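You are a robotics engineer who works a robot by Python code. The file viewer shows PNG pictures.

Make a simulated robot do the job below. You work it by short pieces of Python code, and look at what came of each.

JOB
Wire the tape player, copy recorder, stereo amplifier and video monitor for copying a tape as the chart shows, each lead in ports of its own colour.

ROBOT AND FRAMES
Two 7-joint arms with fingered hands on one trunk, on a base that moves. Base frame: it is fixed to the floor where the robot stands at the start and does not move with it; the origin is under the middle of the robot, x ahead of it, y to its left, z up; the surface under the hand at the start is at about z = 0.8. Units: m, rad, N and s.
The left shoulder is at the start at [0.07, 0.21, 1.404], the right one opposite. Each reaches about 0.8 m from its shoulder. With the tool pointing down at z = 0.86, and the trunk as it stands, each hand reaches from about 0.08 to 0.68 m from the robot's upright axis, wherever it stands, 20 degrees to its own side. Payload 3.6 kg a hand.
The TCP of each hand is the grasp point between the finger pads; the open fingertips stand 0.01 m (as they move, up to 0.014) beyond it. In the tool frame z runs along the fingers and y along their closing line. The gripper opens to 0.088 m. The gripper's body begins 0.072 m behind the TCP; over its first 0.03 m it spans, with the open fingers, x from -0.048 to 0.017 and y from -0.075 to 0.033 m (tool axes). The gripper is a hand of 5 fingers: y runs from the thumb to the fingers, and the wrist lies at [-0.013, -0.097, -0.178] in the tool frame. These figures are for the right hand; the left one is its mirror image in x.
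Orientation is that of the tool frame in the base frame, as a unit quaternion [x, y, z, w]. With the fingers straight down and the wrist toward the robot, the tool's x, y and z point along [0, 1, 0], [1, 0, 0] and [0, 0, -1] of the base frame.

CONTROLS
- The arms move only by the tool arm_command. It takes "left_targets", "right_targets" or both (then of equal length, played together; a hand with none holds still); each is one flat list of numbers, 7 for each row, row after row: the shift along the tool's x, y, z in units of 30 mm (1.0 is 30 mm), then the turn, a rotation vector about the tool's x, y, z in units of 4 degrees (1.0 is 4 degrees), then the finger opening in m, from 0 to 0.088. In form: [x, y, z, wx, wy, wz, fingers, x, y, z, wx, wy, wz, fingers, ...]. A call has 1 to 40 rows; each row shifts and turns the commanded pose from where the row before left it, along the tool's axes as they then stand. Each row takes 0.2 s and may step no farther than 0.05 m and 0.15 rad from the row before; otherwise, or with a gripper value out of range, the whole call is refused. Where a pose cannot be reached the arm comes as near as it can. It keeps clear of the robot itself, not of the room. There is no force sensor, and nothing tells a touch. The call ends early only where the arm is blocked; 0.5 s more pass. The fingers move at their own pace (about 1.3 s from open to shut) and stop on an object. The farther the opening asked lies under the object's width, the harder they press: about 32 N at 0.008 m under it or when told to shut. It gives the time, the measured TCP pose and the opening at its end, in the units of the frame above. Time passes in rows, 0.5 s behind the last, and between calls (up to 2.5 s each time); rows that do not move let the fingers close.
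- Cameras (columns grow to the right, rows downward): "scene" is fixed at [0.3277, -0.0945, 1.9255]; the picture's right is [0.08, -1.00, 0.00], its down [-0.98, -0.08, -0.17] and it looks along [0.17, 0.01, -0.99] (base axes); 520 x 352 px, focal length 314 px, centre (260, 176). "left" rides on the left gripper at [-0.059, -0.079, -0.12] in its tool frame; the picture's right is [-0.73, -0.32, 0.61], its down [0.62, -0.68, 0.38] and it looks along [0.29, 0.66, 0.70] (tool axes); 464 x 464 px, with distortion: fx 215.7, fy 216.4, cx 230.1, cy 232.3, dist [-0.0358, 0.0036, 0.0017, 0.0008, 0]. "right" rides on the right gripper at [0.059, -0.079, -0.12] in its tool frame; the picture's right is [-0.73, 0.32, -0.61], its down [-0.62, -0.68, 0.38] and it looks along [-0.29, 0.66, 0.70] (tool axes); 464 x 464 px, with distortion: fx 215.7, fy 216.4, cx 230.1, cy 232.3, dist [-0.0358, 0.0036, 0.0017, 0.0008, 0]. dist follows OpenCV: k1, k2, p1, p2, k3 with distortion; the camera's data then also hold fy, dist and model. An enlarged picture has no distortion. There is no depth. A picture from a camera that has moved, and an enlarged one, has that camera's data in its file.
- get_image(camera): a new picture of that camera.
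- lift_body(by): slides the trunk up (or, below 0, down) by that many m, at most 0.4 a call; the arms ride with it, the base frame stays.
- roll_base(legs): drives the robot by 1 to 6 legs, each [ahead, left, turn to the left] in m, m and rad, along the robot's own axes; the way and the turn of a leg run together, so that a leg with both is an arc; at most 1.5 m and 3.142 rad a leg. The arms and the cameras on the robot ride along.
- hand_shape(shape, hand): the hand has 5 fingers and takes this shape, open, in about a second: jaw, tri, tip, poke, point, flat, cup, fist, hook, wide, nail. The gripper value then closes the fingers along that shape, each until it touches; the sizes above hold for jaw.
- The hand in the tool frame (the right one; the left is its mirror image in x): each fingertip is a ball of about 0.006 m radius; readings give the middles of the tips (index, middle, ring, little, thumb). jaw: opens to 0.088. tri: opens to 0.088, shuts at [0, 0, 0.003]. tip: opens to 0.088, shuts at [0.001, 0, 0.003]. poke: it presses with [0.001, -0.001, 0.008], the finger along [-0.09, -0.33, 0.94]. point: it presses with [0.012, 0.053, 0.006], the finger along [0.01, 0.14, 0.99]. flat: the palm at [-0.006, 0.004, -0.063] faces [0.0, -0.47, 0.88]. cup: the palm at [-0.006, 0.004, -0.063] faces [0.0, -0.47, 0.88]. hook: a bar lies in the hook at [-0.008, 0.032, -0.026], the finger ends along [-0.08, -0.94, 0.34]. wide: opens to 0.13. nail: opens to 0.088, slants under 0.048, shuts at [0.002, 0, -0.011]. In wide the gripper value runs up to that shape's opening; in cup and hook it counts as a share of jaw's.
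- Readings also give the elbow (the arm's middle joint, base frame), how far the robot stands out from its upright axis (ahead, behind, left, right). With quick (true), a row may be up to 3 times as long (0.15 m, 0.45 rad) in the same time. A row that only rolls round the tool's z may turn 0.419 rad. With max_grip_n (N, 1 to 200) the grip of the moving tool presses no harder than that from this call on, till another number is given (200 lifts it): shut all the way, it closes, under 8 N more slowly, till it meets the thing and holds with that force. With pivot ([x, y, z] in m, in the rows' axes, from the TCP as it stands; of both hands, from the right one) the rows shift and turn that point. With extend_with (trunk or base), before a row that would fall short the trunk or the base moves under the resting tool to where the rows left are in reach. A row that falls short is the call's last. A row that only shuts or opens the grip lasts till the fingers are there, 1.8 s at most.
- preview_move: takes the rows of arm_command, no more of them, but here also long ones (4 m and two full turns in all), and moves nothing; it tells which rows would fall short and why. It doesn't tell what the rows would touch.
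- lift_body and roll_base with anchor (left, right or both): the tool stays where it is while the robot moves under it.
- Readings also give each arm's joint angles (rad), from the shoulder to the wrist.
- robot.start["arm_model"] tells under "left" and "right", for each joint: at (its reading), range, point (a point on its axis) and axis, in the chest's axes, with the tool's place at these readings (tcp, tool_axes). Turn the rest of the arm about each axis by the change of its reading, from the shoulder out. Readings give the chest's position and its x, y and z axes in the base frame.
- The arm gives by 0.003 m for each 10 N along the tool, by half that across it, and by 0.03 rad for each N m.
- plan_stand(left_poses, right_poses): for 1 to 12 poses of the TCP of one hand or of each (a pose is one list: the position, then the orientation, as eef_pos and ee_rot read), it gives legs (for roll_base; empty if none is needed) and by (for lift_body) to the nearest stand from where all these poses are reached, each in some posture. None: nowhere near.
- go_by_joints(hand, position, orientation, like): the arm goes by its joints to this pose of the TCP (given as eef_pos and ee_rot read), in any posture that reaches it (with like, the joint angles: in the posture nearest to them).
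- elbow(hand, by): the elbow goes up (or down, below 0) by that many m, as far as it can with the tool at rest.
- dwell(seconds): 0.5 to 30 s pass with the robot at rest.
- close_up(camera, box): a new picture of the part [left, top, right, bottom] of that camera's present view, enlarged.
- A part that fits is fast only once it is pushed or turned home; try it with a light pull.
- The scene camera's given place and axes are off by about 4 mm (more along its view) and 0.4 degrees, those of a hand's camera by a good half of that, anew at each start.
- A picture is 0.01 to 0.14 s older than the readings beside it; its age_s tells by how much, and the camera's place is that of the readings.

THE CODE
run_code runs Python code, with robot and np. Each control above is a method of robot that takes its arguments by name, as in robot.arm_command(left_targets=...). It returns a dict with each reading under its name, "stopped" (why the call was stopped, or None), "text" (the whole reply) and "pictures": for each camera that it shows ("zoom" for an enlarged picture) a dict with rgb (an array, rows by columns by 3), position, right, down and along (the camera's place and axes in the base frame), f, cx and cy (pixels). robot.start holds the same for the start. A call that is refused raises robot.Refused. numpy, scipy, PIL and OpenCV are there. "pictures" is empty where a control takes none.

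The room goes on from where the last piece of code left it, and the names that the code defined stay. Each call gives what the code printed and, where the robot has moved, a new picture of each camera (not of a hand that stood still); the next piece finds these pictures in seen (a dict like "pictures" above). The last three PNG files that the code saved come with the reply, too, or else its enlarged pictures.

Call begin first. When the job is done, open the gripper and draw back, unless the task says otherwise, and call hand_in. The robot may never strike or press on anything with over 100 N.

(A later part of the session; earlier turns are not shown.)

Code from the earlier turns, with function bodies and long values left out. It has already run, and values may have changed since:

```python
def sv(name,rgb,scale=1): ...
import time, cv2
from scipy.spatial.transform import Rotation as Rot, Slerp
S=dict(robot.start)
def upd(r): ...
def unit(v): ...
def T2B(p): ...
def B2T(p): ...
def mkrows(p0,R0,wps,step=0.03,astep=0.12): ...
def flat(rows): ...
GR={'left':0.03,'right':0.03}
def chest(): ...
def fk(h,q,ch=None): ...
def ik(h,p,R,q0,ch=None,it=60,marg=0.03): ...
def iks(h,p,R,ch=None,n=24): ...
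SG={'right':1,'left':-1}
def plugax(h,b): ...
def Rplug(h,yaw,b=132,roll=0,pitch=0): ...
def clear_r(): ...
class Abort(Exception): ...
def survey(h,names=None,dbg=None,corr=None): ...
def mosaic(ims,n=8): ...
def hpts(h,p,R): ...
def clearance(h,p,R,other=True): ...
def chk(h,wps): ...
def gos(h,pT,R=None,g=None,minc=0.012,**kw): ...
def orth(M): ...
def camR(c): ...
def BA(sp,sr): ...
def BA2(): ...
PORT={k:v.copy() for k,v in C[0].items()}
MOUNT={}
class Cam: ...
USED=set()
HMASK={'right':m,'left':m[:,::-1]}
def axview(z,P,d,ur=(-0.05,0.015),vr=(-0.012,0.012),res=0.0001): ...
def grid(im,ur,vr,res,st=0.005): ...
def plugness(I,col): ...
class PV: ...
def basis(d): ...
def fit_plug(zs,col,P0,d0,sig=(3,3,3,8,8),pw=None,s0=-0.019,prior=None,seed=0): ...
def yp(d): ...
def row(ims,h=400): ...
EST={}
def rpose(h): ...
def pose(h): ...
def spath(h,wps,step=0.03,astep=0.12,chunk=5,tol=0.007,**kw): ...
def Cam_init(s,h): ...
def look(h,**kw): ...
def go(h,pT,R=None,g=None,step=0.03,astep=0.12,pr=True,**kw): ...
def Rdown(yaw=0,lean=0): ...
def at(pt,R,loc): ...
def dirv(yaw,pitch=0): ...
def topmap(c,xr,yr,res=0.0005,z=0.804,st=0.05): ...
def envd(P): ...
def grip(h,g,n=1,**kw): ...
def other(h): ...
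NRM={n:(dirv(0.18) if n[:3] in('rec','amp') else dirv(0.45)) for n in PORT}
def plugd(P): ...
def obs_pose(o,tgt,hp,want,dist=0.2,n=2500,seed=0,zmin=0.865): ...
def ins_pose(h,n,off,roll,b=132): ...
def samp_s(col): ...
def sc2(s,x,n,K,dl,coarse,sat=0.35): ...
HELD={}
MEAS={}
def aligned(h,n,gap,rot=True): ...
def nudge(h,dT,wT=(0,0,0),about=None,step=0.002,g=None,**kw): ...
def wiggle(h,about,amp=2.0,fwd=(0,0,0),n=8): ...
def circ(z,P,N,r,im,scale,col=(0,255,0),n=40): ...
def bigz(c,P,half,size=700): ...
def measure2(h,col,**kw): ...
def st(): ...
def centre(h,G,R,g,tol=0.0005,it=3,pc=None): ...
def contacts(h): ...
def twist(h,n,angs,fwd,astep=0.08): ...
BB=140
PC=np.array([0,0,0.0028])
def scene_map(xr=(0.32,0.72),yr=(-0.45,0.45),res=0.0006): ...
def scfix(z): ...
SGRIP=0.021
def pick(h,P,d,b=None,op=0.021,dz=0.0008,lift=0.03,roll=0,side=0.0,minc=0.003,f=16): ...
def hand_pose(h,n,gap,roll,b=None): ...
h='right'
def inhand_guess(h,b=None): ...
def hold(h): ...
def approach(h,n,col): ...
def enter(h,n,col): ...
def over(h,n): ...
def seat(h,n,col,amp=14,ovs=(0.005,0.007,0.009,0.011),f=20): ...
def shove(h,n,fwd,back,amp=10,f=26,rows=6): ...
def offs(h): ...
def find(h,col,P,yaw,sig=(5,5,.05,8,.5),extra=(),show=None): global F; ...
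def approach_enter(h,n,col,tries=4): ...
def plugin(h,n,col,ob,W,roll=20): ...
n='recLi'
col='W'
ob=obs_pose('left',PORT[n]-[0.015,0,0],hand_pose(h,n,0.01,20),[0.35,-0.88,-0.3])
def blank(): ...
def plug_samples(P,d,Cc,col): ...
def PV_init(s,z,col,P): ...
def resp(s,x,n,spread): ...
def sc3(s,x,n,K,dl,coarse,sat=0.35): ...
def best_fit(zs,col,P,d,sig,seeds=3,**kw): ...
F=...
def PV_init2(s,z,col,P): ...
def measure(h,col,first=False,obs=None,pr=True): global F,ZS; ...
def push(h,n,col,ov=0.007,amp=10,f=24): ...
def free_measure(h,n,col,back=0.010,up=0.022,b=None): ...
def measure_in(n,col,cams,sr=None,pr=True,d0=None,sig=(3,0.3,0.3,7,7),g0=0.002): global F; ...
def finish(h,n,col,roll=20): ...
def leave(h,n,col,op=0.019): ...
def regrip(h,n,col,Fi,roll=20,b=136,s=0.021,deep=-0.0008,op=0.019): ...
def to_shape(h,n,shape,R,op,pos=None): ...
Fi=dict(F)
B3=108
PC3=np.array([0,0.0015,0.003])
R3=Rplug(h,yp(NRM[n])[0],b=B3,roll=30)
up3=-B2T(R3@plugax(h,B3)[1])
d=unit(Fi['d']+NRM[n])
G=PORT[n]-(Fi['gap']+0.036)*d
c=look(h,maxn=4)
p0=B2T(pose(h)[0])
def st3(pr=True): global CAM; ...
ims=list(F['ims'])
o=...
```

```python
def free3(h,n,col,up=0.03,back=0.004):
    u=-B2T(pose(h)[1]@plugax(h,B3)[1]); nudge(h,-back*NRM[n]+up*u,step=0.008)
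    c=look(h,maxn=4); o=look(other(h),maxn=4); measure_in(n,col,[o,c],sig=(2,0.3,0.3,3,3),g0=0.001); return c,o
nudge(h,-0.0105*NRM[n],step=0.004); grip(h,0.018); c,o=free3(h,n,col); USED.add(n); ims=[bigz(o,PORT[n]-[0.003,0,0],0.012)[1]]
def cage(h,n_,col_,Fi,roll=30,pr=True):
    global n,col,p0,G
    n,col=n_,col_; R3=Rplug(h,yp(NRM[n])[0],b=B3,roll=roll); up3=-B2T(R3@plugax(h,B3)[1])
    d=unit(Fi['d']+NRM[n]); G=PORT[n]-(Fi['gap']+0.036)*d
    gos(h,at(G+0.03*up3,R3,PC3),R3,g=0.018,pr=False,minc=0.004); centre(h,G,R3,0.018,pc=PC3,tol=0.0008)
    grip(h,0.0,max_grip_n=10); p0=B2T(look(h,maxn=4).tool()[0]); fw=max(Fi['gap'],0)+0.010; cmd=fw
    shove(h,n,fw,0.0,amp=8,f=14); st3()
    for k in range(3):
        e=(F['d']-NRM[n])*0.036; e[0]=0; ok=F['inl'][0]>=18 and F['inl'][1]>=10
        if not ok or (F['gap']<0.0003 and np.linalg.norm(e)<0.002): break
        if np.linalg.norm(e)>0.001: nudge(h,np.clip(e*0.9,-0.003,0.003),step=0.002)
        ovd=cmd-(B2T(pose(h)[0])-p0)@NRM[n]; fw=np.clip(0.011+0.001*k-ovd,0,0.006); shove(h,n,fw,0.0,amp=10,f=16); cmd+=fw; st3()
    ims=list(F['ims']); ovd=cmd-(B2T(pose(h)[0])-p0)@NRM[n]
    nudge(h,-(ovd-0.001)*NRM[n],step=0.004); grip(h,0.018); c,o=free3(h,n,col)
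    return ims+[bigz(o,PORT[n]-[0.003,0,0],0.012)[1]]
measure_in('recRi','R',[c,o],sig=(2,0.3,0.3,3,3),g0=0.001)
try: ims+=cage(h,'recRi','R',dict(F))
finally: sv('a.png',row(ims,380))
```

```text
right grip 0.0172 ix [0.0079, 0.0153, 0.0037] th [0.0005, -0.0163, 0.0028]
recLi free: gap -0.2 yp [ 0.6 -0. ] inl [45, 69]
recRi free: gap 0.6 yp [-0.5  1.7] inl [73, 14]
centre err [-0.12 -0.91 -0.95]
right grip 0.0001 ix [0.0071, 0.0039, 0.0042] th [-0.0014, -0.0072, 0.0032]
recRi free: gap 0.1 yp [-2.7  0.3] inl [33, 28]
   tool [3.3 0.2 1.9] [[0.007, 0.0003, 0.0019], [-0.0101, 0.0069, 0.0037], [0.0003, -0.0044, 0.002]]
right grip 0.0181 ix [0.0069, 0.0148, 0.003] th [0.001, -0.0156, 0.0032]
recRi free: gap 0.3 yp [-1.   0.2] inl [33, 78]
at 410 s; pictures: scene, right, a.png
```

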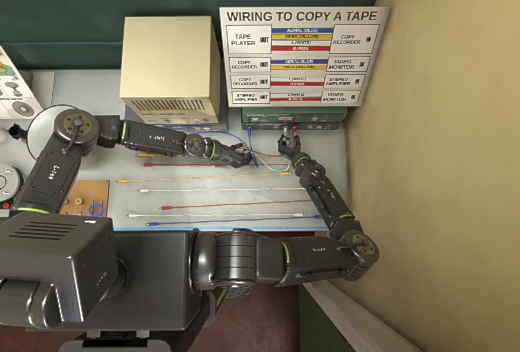

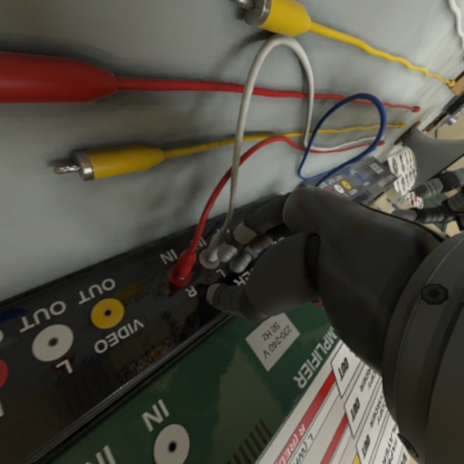

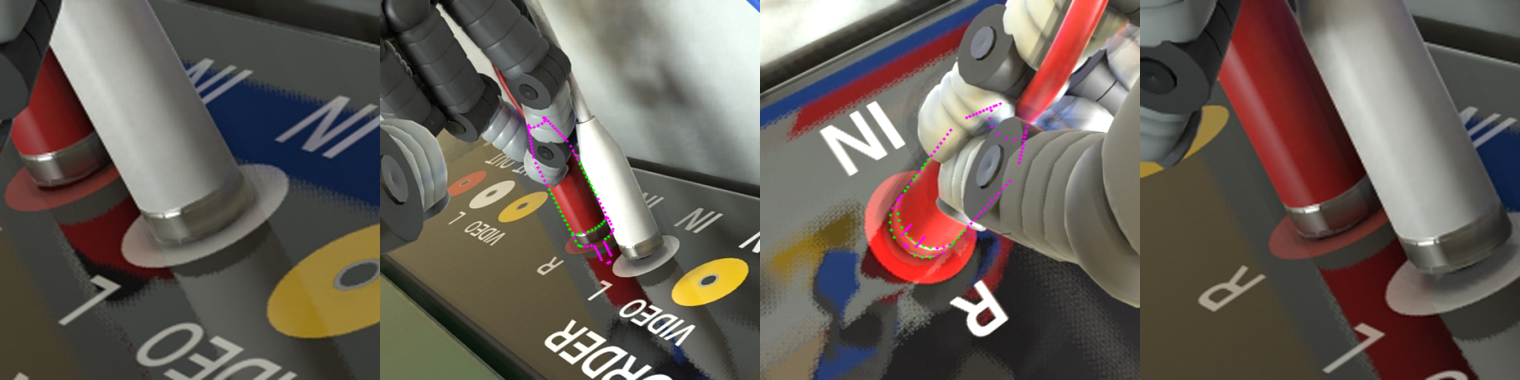

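```python
blank()
nudge(h,[-0.005,0.03,0.012],step=0.008)
c=look(h,maxn=4); o=look('left',maxn=4); measure_in('recRi','R',[o,c],sig=(2,0.3,0.3,3,3),g0=0.001); measure_in('recLi','W',[o,c],sig=(2,0.3,0.3,3,3),g0=0.001); ims=list(F['ims'])
try:
    if F['gap']>0.0004: ims+=cage(h,'recLi','W',dict(F))
finally: sv('a.png',row(ims,330))
```

```text
recRi free: gap 0.3 yp [-1.1  0.2] inl [33, 72]
recLi free: gap 1.8 yp [-0.6  2.8] inl [56, 77]
centre err [ 0.31 -0.39 -0.99]
right grip 0.0 ix [0.0074, 0.005, 0.0037] th [-0.0004, -0.0079, 0.0024]
recLi free: gap -0.2 yp [-0.4  1.1] inl [32, 20]
   tool [4.  0.6 1. ] [[0.0062, 0.0042, 0.003], [-0.0089, 0.0055, 0.0036], [0.0007, -0.0063, 0.0021]]
right grip 0.0185 ix [0.0085, 0.0155, 0.0027] th [-0.0001, -0.0162, 0.0034]
recLi free: gap -0.3 yp [-0.7  0.4] inl [36, 75]
at 422 s; pictures: scene, right, a.png
```

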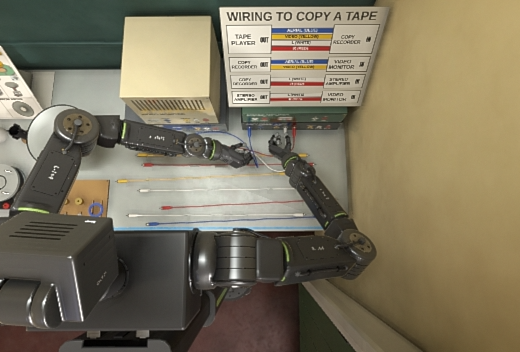

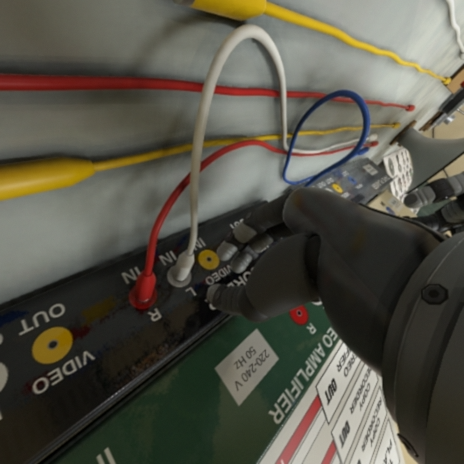

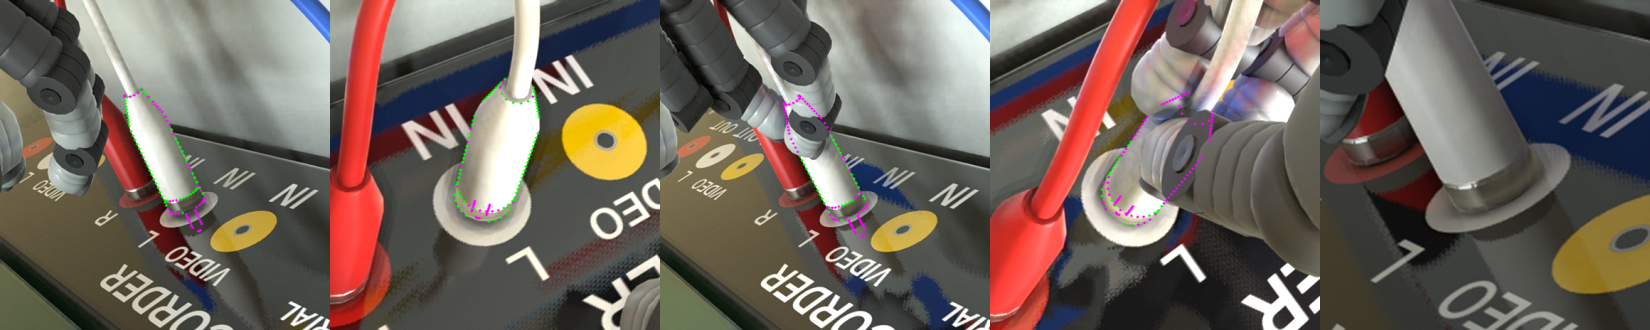

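```python
def obs_pose(o,tgt,hps,want,dist=0.24,n=3000,seed=0,zmin=0.875):
    h=other(o); Q=[];s=[]
    for hp in hps: a,b=hpts(h,*hp); Q+=[a,[B2T(hp[0])]]; s+=[b,[.05 if hp is hps[-1] else .025]]
    Q=np.vstack(Q); s=np.concatenate(s); rg=np.random.default_rng(seed); out=[]; sg=SG[o]
    hm=cv2.dilate(np.ascontiguousarray(HMASK[o]),np.ones((61,61),'uint8')); hm[205:345,185:279]=1
    for i in range(n):
        yaw,roll,pit=sg*rg.uniform(0,65),rg.uniform(-5,35),rg.uniform(-25,20); R=Rplug(o,yaw,roll=roll,pitch=pit)
        v=unit(unit(want)+0.13*rg.normal(size=3)); D=rg.uniform(dist-0.03,dist+0.16); cam=np.array(tgt)-D*v; p=T2B(cam)-R@MOUNT[o][0]
        q=(R@MOUNT[o][1]).T@T2B(v)
        if q[2]<0.6: continue
        u,w=230+212*q[0]/q[2],232+212*q[1]/q[2]
        if not(55<u<410 and 55<w<410) or hm[int(w),int(u)]: continue
        P,r=hpts(o,p,R); P=np.vstack([P,B2T(p)]); r=np.r_[r,.022]
        if (P[:,2]-r).min()<zmin or min((d-r).min() for d in envd(P).values())<0.022 or (plugd(P)-r).min()<0.018: continue
        if (np.linalg.norm(P[:,None]-Q[None],axis=2)-r[:,None]-s[None]).min()<0.022: continue
        out.append((max(0,D-dist)/0.1+np.arccos(min(1,v@unit(want)))/0.25+0.3*Rot.from_matrix(R@pose(o)[1].T).magnitude(),p,R,(yaw,roll,pit,D,u,w),v))
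    out.sort(key=lambda t:t[0])
    for c in out[:60]:
        q,ok=ik(o,c[1],c[2],S[o+'_joint angles'],marg=0.12)
        if ok and q[3]>0.6: return c
def plan_obs(h,n,roll=20,want=None,**kw):
    R3=Rplug(h,0,b=B3,roll=30); hps=[hand_pose(h,n,0.0,roll),hand_pose(h,n,0.04,roll),(T2B(PORT[n]+[-0.045,0.015*SG[h],0.028]),R3),(T2B(PORT[n]+[-0.085,0,0.062]),R3)]
    ob=obs_pose(other(h),PORT[n]-[0.015,0,0],hps,want or [0.36,-0.88*SG[h],-0.3],**kw); print('obs',B2T(ob[1]).round(3),np.round(ob[3],2),ob[4].round(2)); return ob
def seat_all(h,n_,col_,roll=30,shape_pos=None):
    global n,col
    n,col=n_,col_
    for k in range(2):
        push(h,n,col,ov=0.005+0.001*k,amp=12,f=20)
        if F['gap']<0.0052 or abs(np.mean(offs(h)))>2.5 or hold(h)<0.016: break
    nudge(h,-np.clip(over(h,n),0,0.004)*NRM[n],step=0.004); grip(h,0.018); free_measure(h,n,col,up=0.028); Fi=dict(F); HELD.pop(h,None)
    if Fi['gap']>0.0075 or min(Fi['inl'])<15: sv('a.png',row(F['ims'],400)); raise Abort('not in')
    to_shape(h,n,'tri',Rplug(h,yp(NRM[n])[0],b=B3,roll=roll),0.018,pos=shape_pos)
    ims=cage(h,n,col,Fi,roll=roll); USED.add(n); return ims
def ready(h,P,R,op=0.021,shape='tip'):
    gos(h,P,R,pr=False); upd(robot.hand_shape(shape=shape,hand=h)); grip(h,op)
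blank(); h='right'; n='recVi'; col='Y'
gos('left',[0.57,0.0,0.96],pose('left')[1],pr=False)
gos(h,B2T(pose(h)[0])+[-0.02,0,0.05],pr=False)
ready(h,[0.58,-0.25,0.94],Rplug(h,-45,b=BB,roll=10))
gos(h,[0.585,-0.25,0.91],Rplug(h,-80,b=BB))
find(h,col,[0.592,-0.288],-90); F4=dict(F); ob=plan_obs(h,n)
sv('a.png',F['ims'][0])
```

```text
right grip 0.0193 ix [0.0007, 0.0157, 0.0042] th [0.0003, -0.0174, 0.0021]
right at [ 0.586 -0.251  0.911] q [-0.41  0.54  0.04  2.15 -0.19 -1.06 -0.01] elb [ 0.18 -0.22  1.05]
found [ 0.5911 -0.2885  0.8058] [-89.7  -0.4] [86] n 4
obs [ 0.584 -0.07   0.903] [-56.55   3.89  -7.42   0.29 294.14 321.15] [ 0.34 -0.89 -0.3 ]
at 433 s; pictures: scene, right, left, a.png
```

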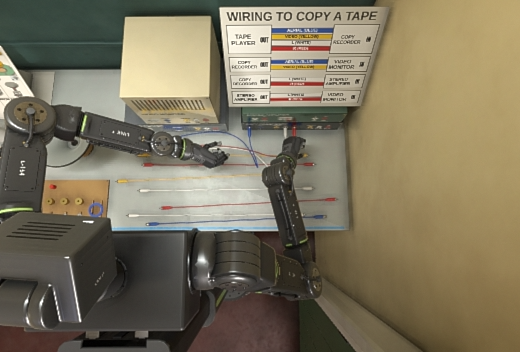

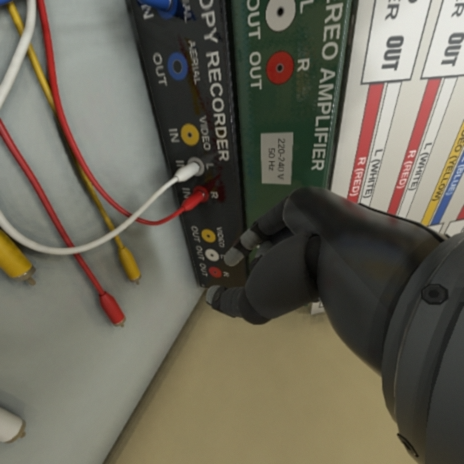

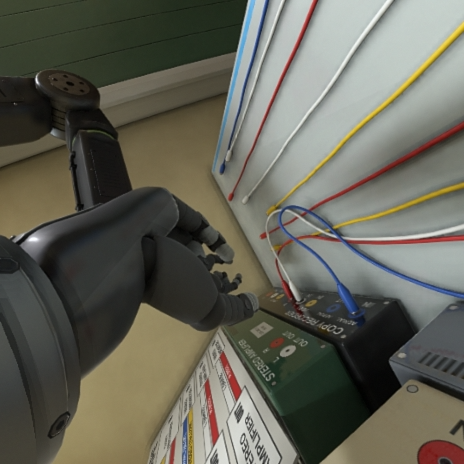

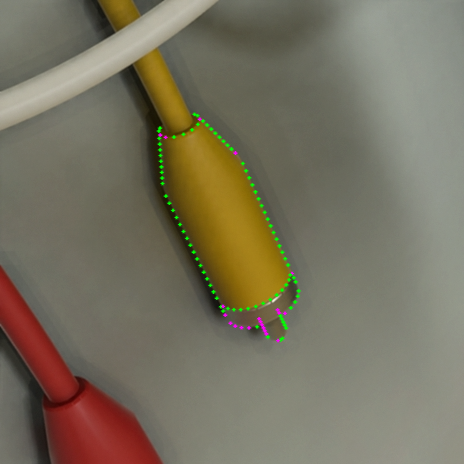

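```python
blank(); ims=[]
try:
    ims=pick(h,F4['P']*[1,1,0]+[0,0,0.806],dirv(yp(F4['d'])[0]),dz=0.0008,roll=4,f=19,lift=0.02)
    plugin(h,n,col,ob,[([0.53,-0.28,0.85],-80,4),([0.505,-0.22,0.885],-45,12),([0.53,-0.17,0.885],-10,20),([0.59,-0.174,0.86],0,20)])
    approach_enter(h,n,col)
finally: sv('a.png',row(ims+F['ims'],380))
```

```text
pick err [1.3 0.1 1.5] n 1 ix [-0.0002, 0.0148, 0.0025] th [0.0003, -0.0174, 0.0021]
right grip 0.0137 ix [0.0005, 0.0113, 0.0032] th [0.001, -0.0097, 0.0012]
right grip 0.0097 ix [0.0, 0.0096, 0.0025] th [-0.0009, -0.0067, 0.0011]
lifted w 0.0077
STOPPED: stopped in row 8 (right hand): the arm was blocked; the commanded pose is now the measured one
Traceback (most recent call last):
  File "code72", line 5, in <module>
    plugin(h,n,col,ob,[([0.53,-0.28,0.85],-80,4),([0.505,-0.22,0.885],-45,12),([0.53,-0.17,0.885],-10,20),([0.59,-0.174,0.86],0,20)])
    ~~~~~~^^^^^^^^^^^^^^^^^^^^^^^^^^^^^^^^^^^^^^^^^^^^^^^^^^^^^^^^^^^^^^^^^^^^^^^^^^^^^^^^^^^^^^^^^^^^^^^^^^^^^^^^^^^^^^^^^^^^^^^^^^^
  File "code59", line 23, in plugin
    spath(h,W,step=0.025,chunk=8,max_grip_n=19); print('w',S[h+'_gripper_width'],'q',S[h+'_joint angles'])
    ~~~~~^^^^^^^^^^^^^^^^^^^^^^^^^^^^^^^^^^^^^^
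  File "code19", line 19, in spath
    if r.get('stopped'): raise Abort(r['stopped'])
                         ^^^^^^^^^^^^^^^^^^^^^^^^^
Abort: stopped in row 8 (right hand): the arm was blocked; the commanded pose is now the measured one
at 442 s; pictures: scene, right, a.png
```

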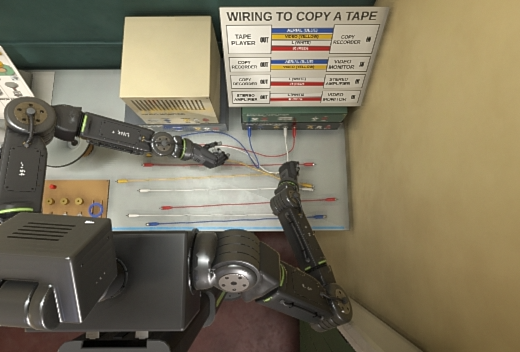

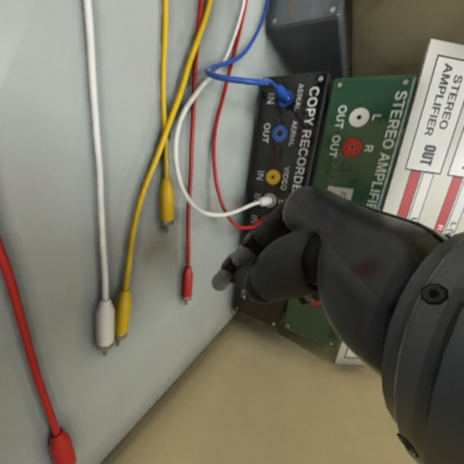

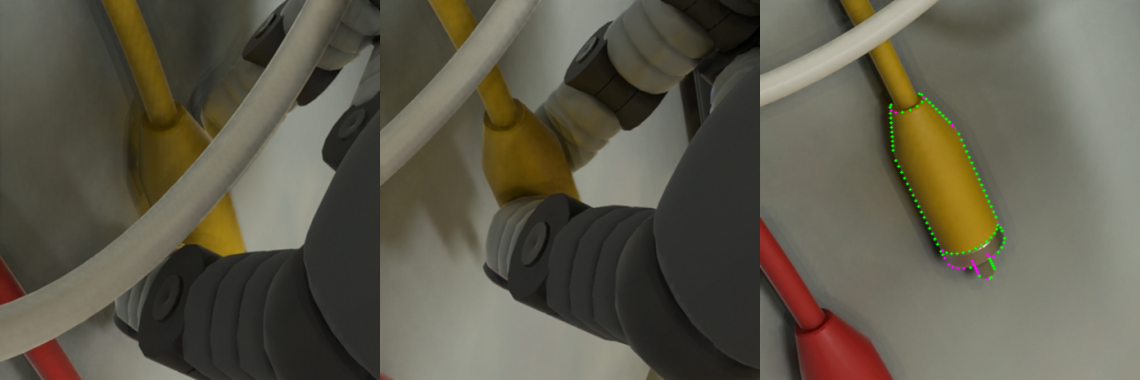

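```python
blank(); print(B2T(S['right_elbow']),clear_r(),B2T(pose('right')[0]),B2T(pose('left')[0]),B2T(S['left_elbow']))
r=upd(robot.roll_base(legs=[[0.01,0.08,0]])); EST.clear(); HELD.clear(); print(B2T([*S['robot x, y, heading'][:2],0]),S['robot x, y, heading'],B2T(pose('right')[0]),B2T(S['right_elbow']))
cp,cR=chest(); sh=B2T(fk('right',S['right_joint angles'])[2][1]); print('shoulder',sh,np.hypot(sh[0]-0.085,sh[1]+0.337))
for dz in(0,-0.06):
    ch=(cp+[0,0,dz],cR); out=[]
    for nm,P,R in [('Ro tip',)+hand_pose('right','recRo',0,25),('Ro tri',T2B(PORT['recRo']-[0.03,0,0]),Rplug('right',0,b=B3,roll=35)),('Ri up',)+hand_pose('right','ampRi',0,20),('pick',T2B([.43,-.37,.81]),Rplug('right',-88,b=BB))]:
        sol=iks('right',P,R,ch,8); out.append((nm,len(sol),round(np.mean([q[3] for q in sol]),2) if sol else None,B2T(P+R@[-0.013,-0.097,-0.178]).round(2)))
    print(dz,out)
```

```text
[ 0.1317 -0.2798  1.1145] 0.07229148868402362 [ 0.5152 -0.2412  0.8725] [0.571  0.0005 0.9605] [0.5565 0.4069 1.2455]
[0.1994 0.2258 0.    ] [0.1809, 0.2409, 0.087] [ 0.5261 -0.1573  0.875 ] [ 0.1411 -0.1961  1.1158]
shoulder [0.2681 0.0166 1.2993] 0.3982109489243215
0 [('Ro tip', 7, np.float64(0.8), array([ 0.56, -0.39,  1.01])), ('Ro tri', 6, np.float64(0.61), array([ 0.49, -0.4 ,  0.95])), ('Ri up', 5, np.float64(1.21), array([ 0.56, -0.37,  1.1 ])), ('pick', 6, np.float64(1.63), array([ 0.33, -0.27,  0.95]))]
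-0.06 [('Ro tip', 7, np.float64(1.06), array([ 0.56, -0.39,  1.01])), ('Ro tri', 7, np.float64(0.99), array([ 0.49, -0.4 ,  0.95])), ('Ri up', 7, np.float64(1.34), array([ 0.56, -0.37,  1.1 ])), ('pick', 7, np.float64(1.84), array([ 0.33, -0.27,  0.95]))]
at 444 s; pictures: scene, right, left
```

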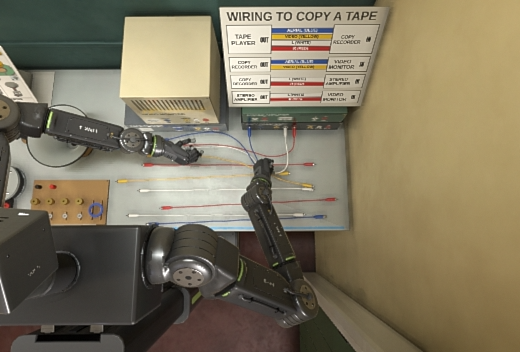

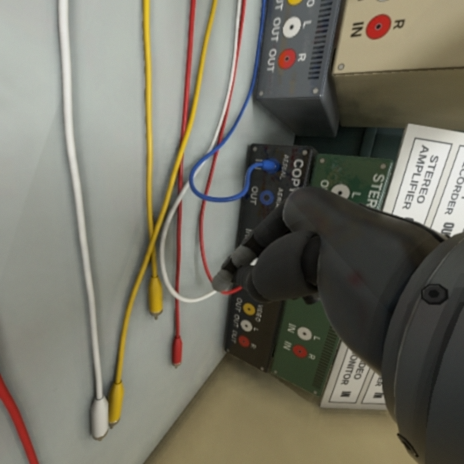

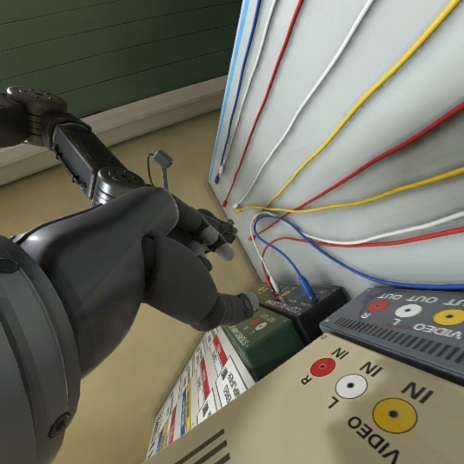

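```python
def clear_r():
    e=B2T(S['right_elbow']); dx=max(e[0]-0.085,0); dy=max(e[1]+0.335,0)
    return min(np.hypot(dx,dy), e[1]+0.47)
def arm_clear(h):
    _,_,pts,_=fk(h,S[h+'_joint angles']); e,w=B2T(pts[3]),B2T(pts[5]); P=np.array([e+(w-e)*t for t in np.linspace(0,1,7)]); r=np.array([.072,.05,.045,.045,.045,.05,.058])
    return min((float((d-r).min()),k) for k,d in envd(P).items())
def spath(h,wps,step=0.03,astep=0.12,chunk=6,tol=0.007,**kw):
    p0,R0=pose(h); rows=mkrows(p0,R0,wps,step,astep); GR[h]=wps[-1][2]; EST.pop(h,None); p,R=p0.copy(),R0.copy(); i=0
    while i<len(rows):
        c0=arm_clear(h); ck=40 if step<=0.008 else (3 if c0[0]<0.05 else 6 if c0[0]<0.12 else 12)
        r=upd(robot.arm_command(**{h+'_targets':flat(rows[i:i+ck])},**kw))
        for w in rows[i:i+ck]: p=p+R@np.array(w[:3])*0.03; R=R@Rot.from_rotvec(np.radians(4)*np.array(w[3:6])).as_matrix()
        i+=ck
        if r.get('stopped'): raise Abort(r['stopped'])
        p1,R1=rpose(h); c1=arm_clear(h)
        if np.linalg.norm(p1-p)>tol or Rot.from_matrix(R1@R.T).magnitude()>0.04: raise Abort('fell short %s q %s | %s'%(B2T(p1-p),S[h+'_joint angles'],[l for l in r['text'].split('\n') if 'short' in l]))
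        if c1[0]<0.014 and c1[0]<c0[0]-0.002 and i<len(rows): raise Abort('arm near %s elbow %s'%(c1,B2T(S[h+'_elbow'])))
    small=np.linalg.norm(p-p0)<0.06 and Rot.from_matrix(R@R0.T).magnitude()<0.15
    EST[h]=(p if small else 0.4*p+0.6*p1, R if small else R1)
    return r
grip('right',0.021); gos('right',[0.50,-0.25,0.91],Rplug('right',-85,b=BB))
c=look('right',pr=True); z=c.zoom([0.49,-0.26,0.804],0.11); sv('a.png',topmap(z,(0.40,0.62),(-0.38,-0.12),0.0003,st=0.02)); print(arm_clear('left'),arm_clear('right'))
```

```text
right grip 0.0218 ix [-0.0001, 0.0168, 0.0026] th [-0.0005, -0.0171, 0.0033]
right at [ 0.499 -0.251  0.91 ] q [-0.83  0.58  0.37  2.21 -0.09 -0.85  0.09] elb [ 0.1  -0.16  1.11]
right located by ['ampRo', 'recAo', 'recVi', 'recVo', 'recLo'] shift mm [ 0.52 -0.16  0.07] res 0.8
(0.06308492832648344, 'left') (0.10128574176005754, 'frame')
at 446 s; pictures: scene, right, left, a.png
```

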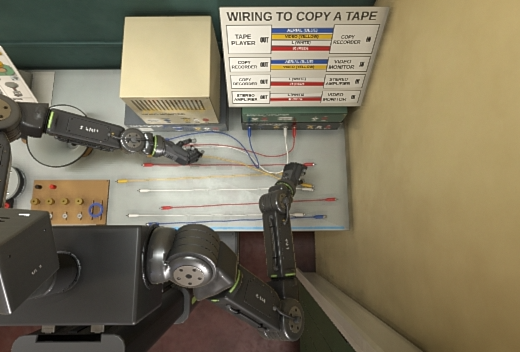

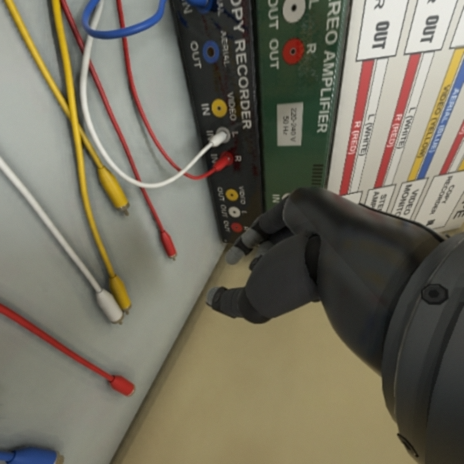

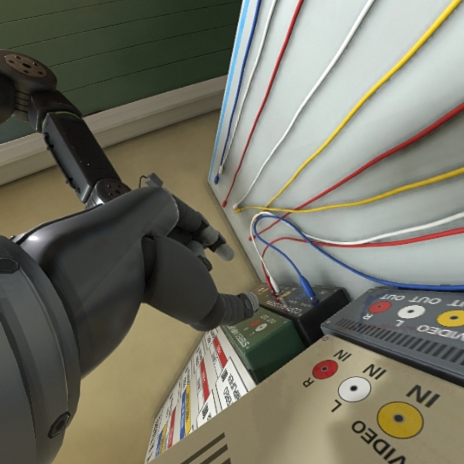

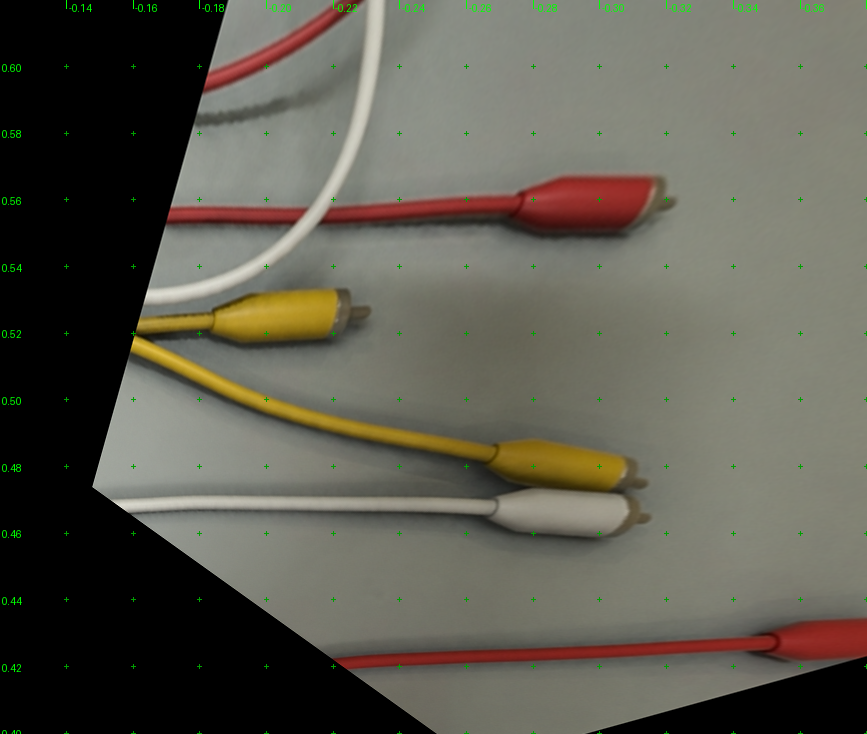

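```python
def poke(h,start,moves,R,which=4,z=0.8092):
    tip=np.array(S[h+'_fingertips'][which])*[0,1,0]+[0,0,0.0026]
    gos(h,at([*start,z+0.04],R,tip),R,pr=False,minc=0.002); look(h,maxn=4); gos(h,at([*start,z+0.012],R,tip),R,pr=False,minc=0.002); look(h,maxn=4)
    go(h,at([*start,z],R,tip),R,pr=False,step=0.008); look(h,maxn=4)
    for m in moves: go(h,at([*m,z],R,tip),R,pr=False,step=0.006)
    go(h,at([*moves[-1],z+0.06],R,tip),R,pr=False,step=0.015)
def own_fit(h,col,P,d,sig,hi=-0.016):
    c=CAMO[0]; z=c.zoom(P-0.024*d,0.024); z['srange']=(-1,hi); return best_fit([z],col,P,d,sig,seeds=2)
CAMO=[None]
def pick(h,col,P,d,b=None,op=0.021,dz=0.0005,lift=0.025,roll=3,side=0.0,minc=0.003,f=15,hov=0.05):
    b=BB if b is None else b; y_,p_=yp(d); R=Rplug(h,y_,b=b,roll=roll,pitch=-p_); G=P-SGRIP*d+[0,0,dz]+side*basis(d)[0]; dl=plugax(h,b)[0]
    gos(h,at(G+[0,0,hov],R,PC),R,g=op,minc=minc,pr=False); look(h,maxn=4)
    gos(h,at(G+[0,0,0.016],R,PC),R,g=op,minc=minc,pr=False,step=0.015); look(h,maxn=4)
    gos(h,at(G,R,PC),R,g=op,minc=min(minc,0.002),pr=False,step=0.008)
    for k in range(4):
        c=look(h,maxn=4); CAMO[0]=c; Fo=own_fit(h,col,P,d,(0.7,1.2,1.2,3,1),hi=-0.012); Pp=Fo['P']-SGRIP*Fo['d'] if Fo['inl'][0]>=22 else P-SGRIP*d
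        e=B2T(c.tool()[0]+c.tool()[1]@PC)-(Pp+[0,0,dz]+side*basis(d)[0]); tx=S[h+'_fingertips'][4][0]*SG[h]
        print('pick err',(e*1000).round(1),'n',c.n,'inl',Fo['inl'],'thumb x',tx)
        if (e[2]<0.0006 and e[2]>-0.001 or (tx<-0.0018 and e[2]<0.0016)) and np.linalg.norm(e[:2])<0.002: break
        if k<3: nudge(h,-np.clip(e*[0.7,0.7,1],-0.002,0.002),step=0.003)
    ims=[Fo['ims'][0]]
    grip(h,0.009,max_grip_n=5); grip(h,0.0,max_grip_n=f)
    go(h,B2T(pose(h)[0])+[0,0,lift],step=0.012,pr=False); w=S[h+'_gripper_width']
    c=Cam(h); CAMO[0]=c; p,R=c.tool(); Fo=own_fit(h,col,B2T(p+R@(PC+SGRIP*dl)),B2T(R@dl),(0.7,0.8,1.5,4,5),hi=-0.02); ims.append(Fo['ims'][0])
    HELD[h]=(R.T@(T2B(Fo['P'])-p),R.T@T2B(Fo['d'])); of=offs(h); print('lifted w',w,'offs',of,'inl',Fo['inl'],'dx',Fo['x'].round(1)); HELD[h]=(PC+SGRIP*dl,dl)
    if not 0.0072<w<0.0135: sv('a.png',row(ims,400)); raise Abort('grip width %s'%w)
    return ims
blank(); h='right'
poke(h,(0.4775,-0.256),[(0.499,-0.256)],Rplug(h,-90,b=155))
gos('right',[0.51,-0.25,0.90],Rplug('right',-85,b=BB),pr=False)
c=look('right'); z=c.zoom([0.49,-0.26,0.804],0.11); sv('a.png',topmap(z,(0.44,0.58),(-0.36,-0.16),0.0003,st=0.02))
```

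```text
at 453 s; pictures: scene, right, a.png
```

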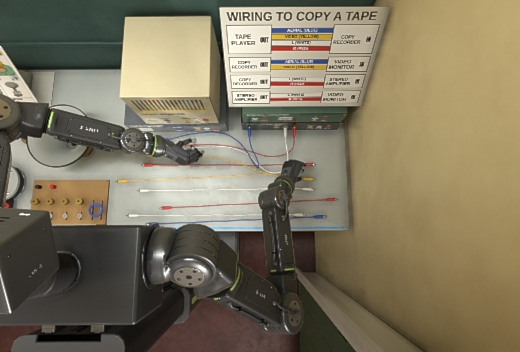

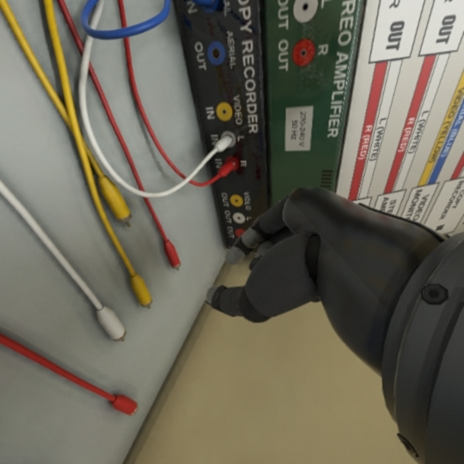

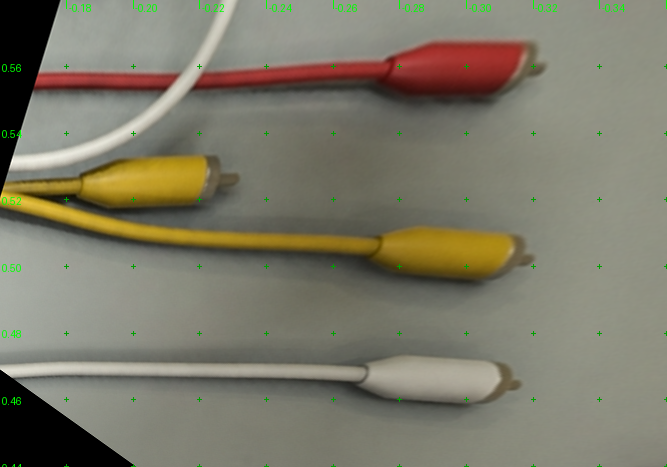

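```python
blank(); ims=[]; n='recVi'; col='Y'
def plugin(h,n,col,ob,W,roll=20,f=16):
    hp=hand_pose(h,n,0.03,roll); W=[(T2B(p),Rplug(h,y,b=BB,roll=r_),0) for p,y,r_ in W]+[(hp[0]+[0,0,0.002],hp[1],0)]
    c=chk(h,W)
    if c[0]<0.006: raise Abort('clearance %s'%(c,))
    spath(h,W,step=0.03,astep=0.14,max_grip_n=f); print('w',S[h+'_gripper_width'],'q',S[h+'_joint angles'])
    if S[h+'_gripper_width']<0.005: raise Abort('lost the plug')
    if ob is not None: gos(other(h),B2T(ob[1]),ob[2],pr=False)
    MEAS['port']=n; measure(h,col,first=True)
    if F['inl'][0]<18 or F['inl'][1]<10: raise Abort('poor fit')
try:
    find(h,col,[0.503,-0.311],-93); F4=dict(F); ob=plan_obs(h,n); gos('left',B2T(ob[1])+[-0.0,0.02,0.02],ob[2],pr=False)
    ims=pick(h,col,F4['P']*[1,1,0]+[0,0,0.806],dirv(yp(F4['d'])[0]))
    plugin(h,n,col,ob,[([0.50,-0.27,0.87],-70,6),([0.51,-0.20,0.89],-30,14),([0.58,-0.174,0.875],0,20)])
    approach_enter(h,n,col)
finally: sv('a.png',row(ims+F['ims'],380))
```

```text
found [ 0.5016 -0.3083  0.806 ] [-94.9   0. ] [84] n 4
obs [ 0.584 -0.07   0.903] [-56.55   3.89  -7.42   0.29 294.14 321.15] [ 0.34 -0.89 -0.3 ]
pick err [-0.9  1.2  2.1] n 4 inl [44] thumb x -0.0002
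pick err [0.5 1.  2.3] n 4 inl [45] thumb x -0.0002
pick err [1.1 0.2 1.5] n 4 inl [44] thumb x -0.0002
pick err [0.5 1.  1.9] n 4 inl [47] thumb x -0.0002
right grip 0.0143 ix [0.0002, 0.0126, 0.0035] th [0.0001, -0.0082, 0.001]
right grip 0.0128 ix [0.0002, 0.0126, 0.0035] th [0.0009, -0.0053, 0.0]
Traceback (most recent call last):
  File "code76", line 14, in <module>
    ims=pick(h,col,F4['P']*[1,1,0]+[0,0,0.806],dirv(yp(F4['d'])[0]))
  File "code75", line 24, in pick
    go(h,B2T(pose(h)[0])+[0,0,lift],step=0.012,pr=False); w=S[h+'_gripper_width']
    ~~^^^^^^^^^^^^^^^^^^^^^^^^^^^^^^^^^^^^^^^^^^^^^^^^^^
  File "code19", line 36, in go
    r=spath(h,[(p,R,g)],step,astep,**kw)
  File "code74", line 17, in spath
    if np.linalg.norm(p1-p)>tol or Rot.from_matrix(R1@R.T).magnitude()>0.04: raise Abort('fell short %s q %s | %s'%(B2T(p1-p),S[h+'_joint angles'],[l for l in r['text'].split('\n') if 'short' in l]))
                                                                             ^^^^^^^^^^^^^^^^^^^^^^^^^^^^^^^^^^^^^^^^^^^^^^^^^^^^^^^^^^^^^^^^^^^^^^^^^^^^^^^^^^^^^^^^^^^^^^^^^^^^^^^^^^^^^^^^^^^^^^^^^^
Abort: fell short [-0.0013 -0.002  -0.0084] q [-0.597, 0.506, 0.255, 1.861, -0.229, -0.819, 0.171] | []
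at 463 s; pictures: scene, right, left, a.png
```

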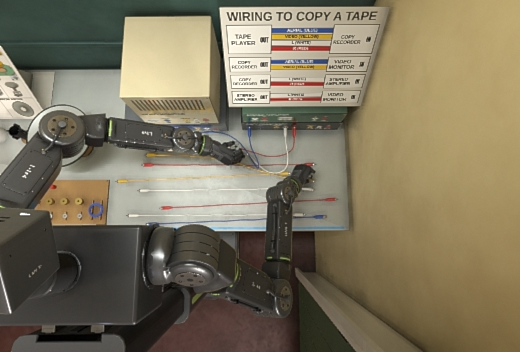

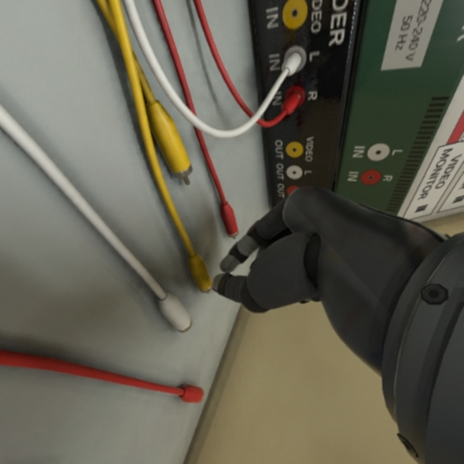

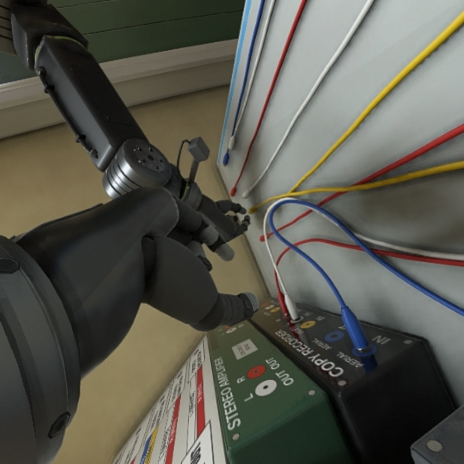

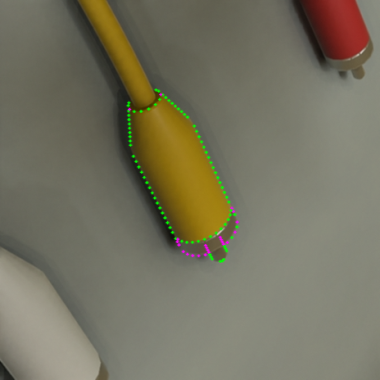

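```python
BB=132
def pick(h,col,P,d,b=None,op=0.020,dz=0.0009,lift=0.025,roll=-1,side=0.0,minc=0.003,f=15,hov=0.05):
    b=BB if b is None else b; y_,p_=yp(d); R=Rplug(h,y_,b=b,roll=roll,pitch=-p_); G=P-SGRIP*d+[0,0,dz]+side*basis(d)[0]; dl=plugax(h,b)[0]
    gos(h,at(G+[0,0,hov],R,PC),R,g=op,minc=minc,pr=False); look(h,maxn=4)
    gos(h,at(G+[0,0,0.012],R,PC),R,g=op,minc=minc,pr=False,step=0.015); look(h,maxn=4)
    gos(h,at(G,R,PC),R,g=op,minc=min(minc,0.002),pr=False,step=0.006); down=0
    for k in range(3):
        c=look(h,maxn=4); CAMO[0]=c; Fo=own_fit(h,col,P,d,(0.5,1.2,1.2,3,1),hi=-0.012); Pp=Fo['P']-SGRIP*Fo['d'] if Fo['inl'][0]>=22 else P-SGRIP*d
        e=B2T(c.tool()[0]+c.tool()[1]@PC)-(Pp+[0,0,dz]+side*basis(d)[0]); tx=S[h+'_fingertips'][4][0]*SG[h]
        print('pick err',(e*1000).round(1),'n',c.n,'inl',Fo['inl'],'thumb x',tx)
        m=-np.clip(e*[0.7,0.7,1],-0.002,0.002); m[2]=max(m[2],-(0.0018-down)) if (e[2]>0.0005 and tx>-0.0015) else max(m[2],0)*(e[2]<-0.001)
        if k==2 or (abs(m[2])<0.0003 and np.linalg.norm(e[:2])<0.002): break
        nudge(h,m,step=0.003); down-=m[2]
    ims=[Fo['ims'][0]]
    grip(h,0.009,max_grip_n=5); grip(h,0.0,max_grip_n=10)
    nudge(h,[0,0,lift],step=0.012,max_grip_n=f); w=S[h+'_gripper_width']
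    c=Cam(h); CAMO[0]=c; p,R=c.tool(); Fo=own_fit(h,col,B2T(p+R@(PC+SGRIP*dl)),B2T(R@dl),(0.7,0.8,1.5,4,5),hi=-0.02); ims.append(Fo['ims'][0])
    HELD[h]=(R.T@(T2B(Fo['P'])-p),R.T@T2B(Fo['d'])); of=offs(h); print('lifted w',w,'offs',of,'inl',Fo['inl'],'dx',Fo['x'].round(1)); HELD[h]=(PC+SGRIP*dl,dl)
    if not 0.0072<w<0.0135: sv('a.png',row(ims,400)); raise Abort('grip width %s'%w)
    return ims
blank(); ims=[]; EST.clear()
try:
    grip(h,0.020); gos('right',[0.51,-0.25,0.90],Rplug('right',-88,b=BB),pr=False)
    find(h,col,[0.503,-0.309],-94); F4=dict(F)
    ims=pick(h,col,F4['P']*[1,1,0]+[0,0,0.806],dirv(yp(F4['d'])[0]))
    plugin(h,n,col,ob,[([0.50,-0.27,0.87],-70,6),([0.51,-0.20,0.89],-30,14),([0.58,-0.174,0.875],0,20)])
    approach_enter(h,n,col)
finally: sv('a.png',row(ims+F['ims'],380))
```

```text
right grip 0.0212 ix [-0.0002, 0.0152, 0.0032] th [0.0001, -0.0168, 0.0019]
found [ 0.4978 -0.3114  0.8047] [-96.4   0.6] [84] n 4
pick err [-0.5 -0.6  0.6] n 4 inl [45] thumb x -0.0008
pick err [-0.7  0.1  0.4] n 4 inl [44] thumb x -0.001
right grip 0.0118 ix [0.0008, 0.0116, 0.0034] th [-0.0004, -0.0091, 0.0021]
right grip 0.0089 ix [0.0026, 0.0099, 0.0027] th [0.0001, -0.0082, 0.0027]
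lifted w 0.0087 offs [1.3, 0.5] inl [37] dx [-2.2  0.6 -1.7 -7.6 -0.4]
w 0.0082 q [0.428, 1.34, -1.288, 1.653, -0.297, 0.079, -0.04]
gap 33.2 lat 1.15 0.51 yp [-0.2  1.8] inl [32, 32] hold 18.1 offs [0.1, 1.3] w 0.0088 n 4 4
gap 13.9 lat -1.07 1.17 yp [0.  0.7] inl [30, 40] hold 18.1 offs [0.2, 1.4] w 0.0088 n 4 4
gap 6.6 lat -0.16 -0.12 yp [-0.3 -0.9] inl [27, 38] hold 17.4 offs [-2.5, 1.3] w 0.0082 n 4 4
at 482 s; pictures: scene, right, left, a.png
```

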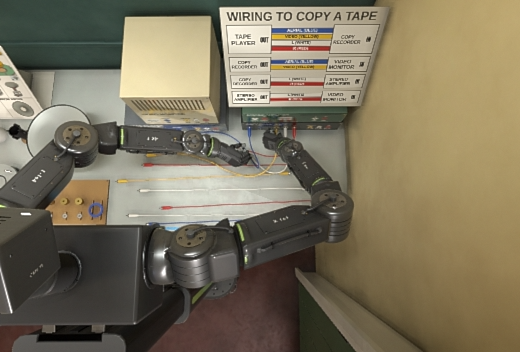

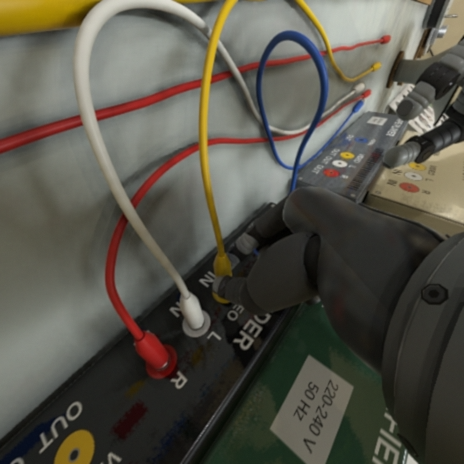

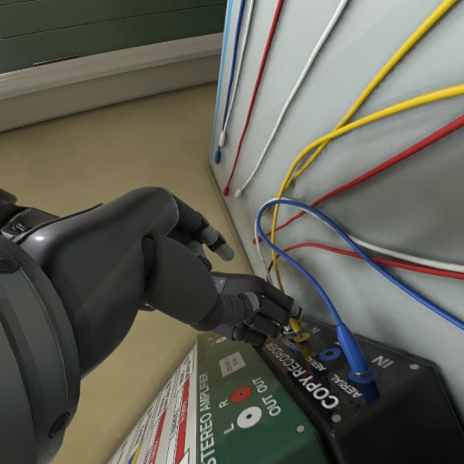

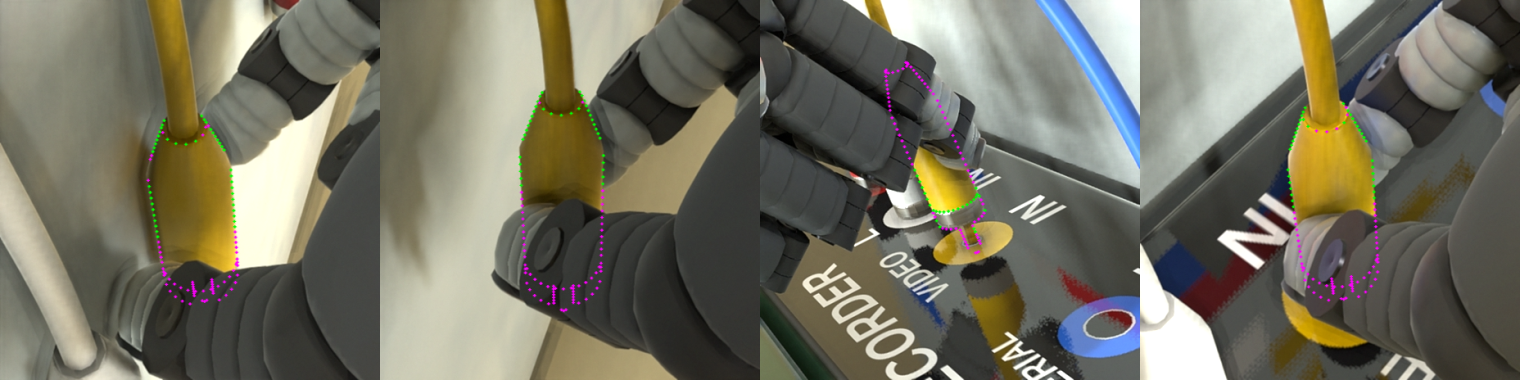

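```python
def find(h,col,P,yaw,sig=(5,5,.05,8,.5),z0=0.806,minin=35):
    global F
    P=np.array([P[0],P[1],z0]); d=dirv(yaw); c=look(h,maxn=4); z=c.zoom(P-0.015*d,0.036)
    F=best_fit([z],col,P,d,sig,seeds=3); C=B2T(c.o); M=F['P']-0.019*F['d']; M2=C+(M-C)*(z0-C[2])/(M[2]-C[2])
    A,B_=[C+(Q-C)*(z0-C[2])/(Q[2]-C[2]) for Q in(M+0.015*F['d'],M-0.015*F['d'])]; d=unit(A-B_); raw=(M[2],yp(F['d'])[1]); F['d']=d; F['P']=M2+0.019*d
    print('found',F['P'],yp(F['d']),F['inl'],'n',c.n,'raw z,pitch',np.round(raw,4))
    if F['inl'][0]<minin: raise Abort('poor fit')
    return dict(F)
blank(); ims=[]
try: ims=seat_all(h,n,col)
finally: sv('a.png',row(ims+F['ims'],300))
```

```text
gap 4.3 lat -0.14 -0.21 yp [ 5.5 -6.3] inl [27, 43] hold 13.2 offs [-2.8, -1.7] w 0.0095 n 4 4
   residual overdrive 2.4
right grip 0.0175 ix [-0.0005, 0.0146, 0.0033] th [-0.0009, -0.0161, 0.0019]
recVi free: gap 4.5 yp [ 2.2 -1.1] inl [64, 69]
right grip 0.0183 ix [0.0072, 0.0134, 0.003] th [0.0002, -0.0148, 0.0013]
centre err [-0.57 -0.41 -0.42]
right grip 0.0 ix [0.007, 0.0023, 0.0034] th [-0.0012, -0.0074, 0.0026]
recVi free: gap -0.3 yp [ 0.7 -0.2] inl [38, 31]
   tool [7.6 1.1 0.2] [[0.0085, 0.0013, 0.0027], [-0.0073, 0.0094, 0.0057], [-0.0045, -0.0036, 0.0023]]
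right grip 0.0185 ix [0.0064, 0.0157, 0.0038] th [0.0, -0.016, 0.0032]
recVi free: gap -0.0 yp [-0.5  0.7] inl [40, 72]
at 506 s; pictures: scene, right, a.png
```

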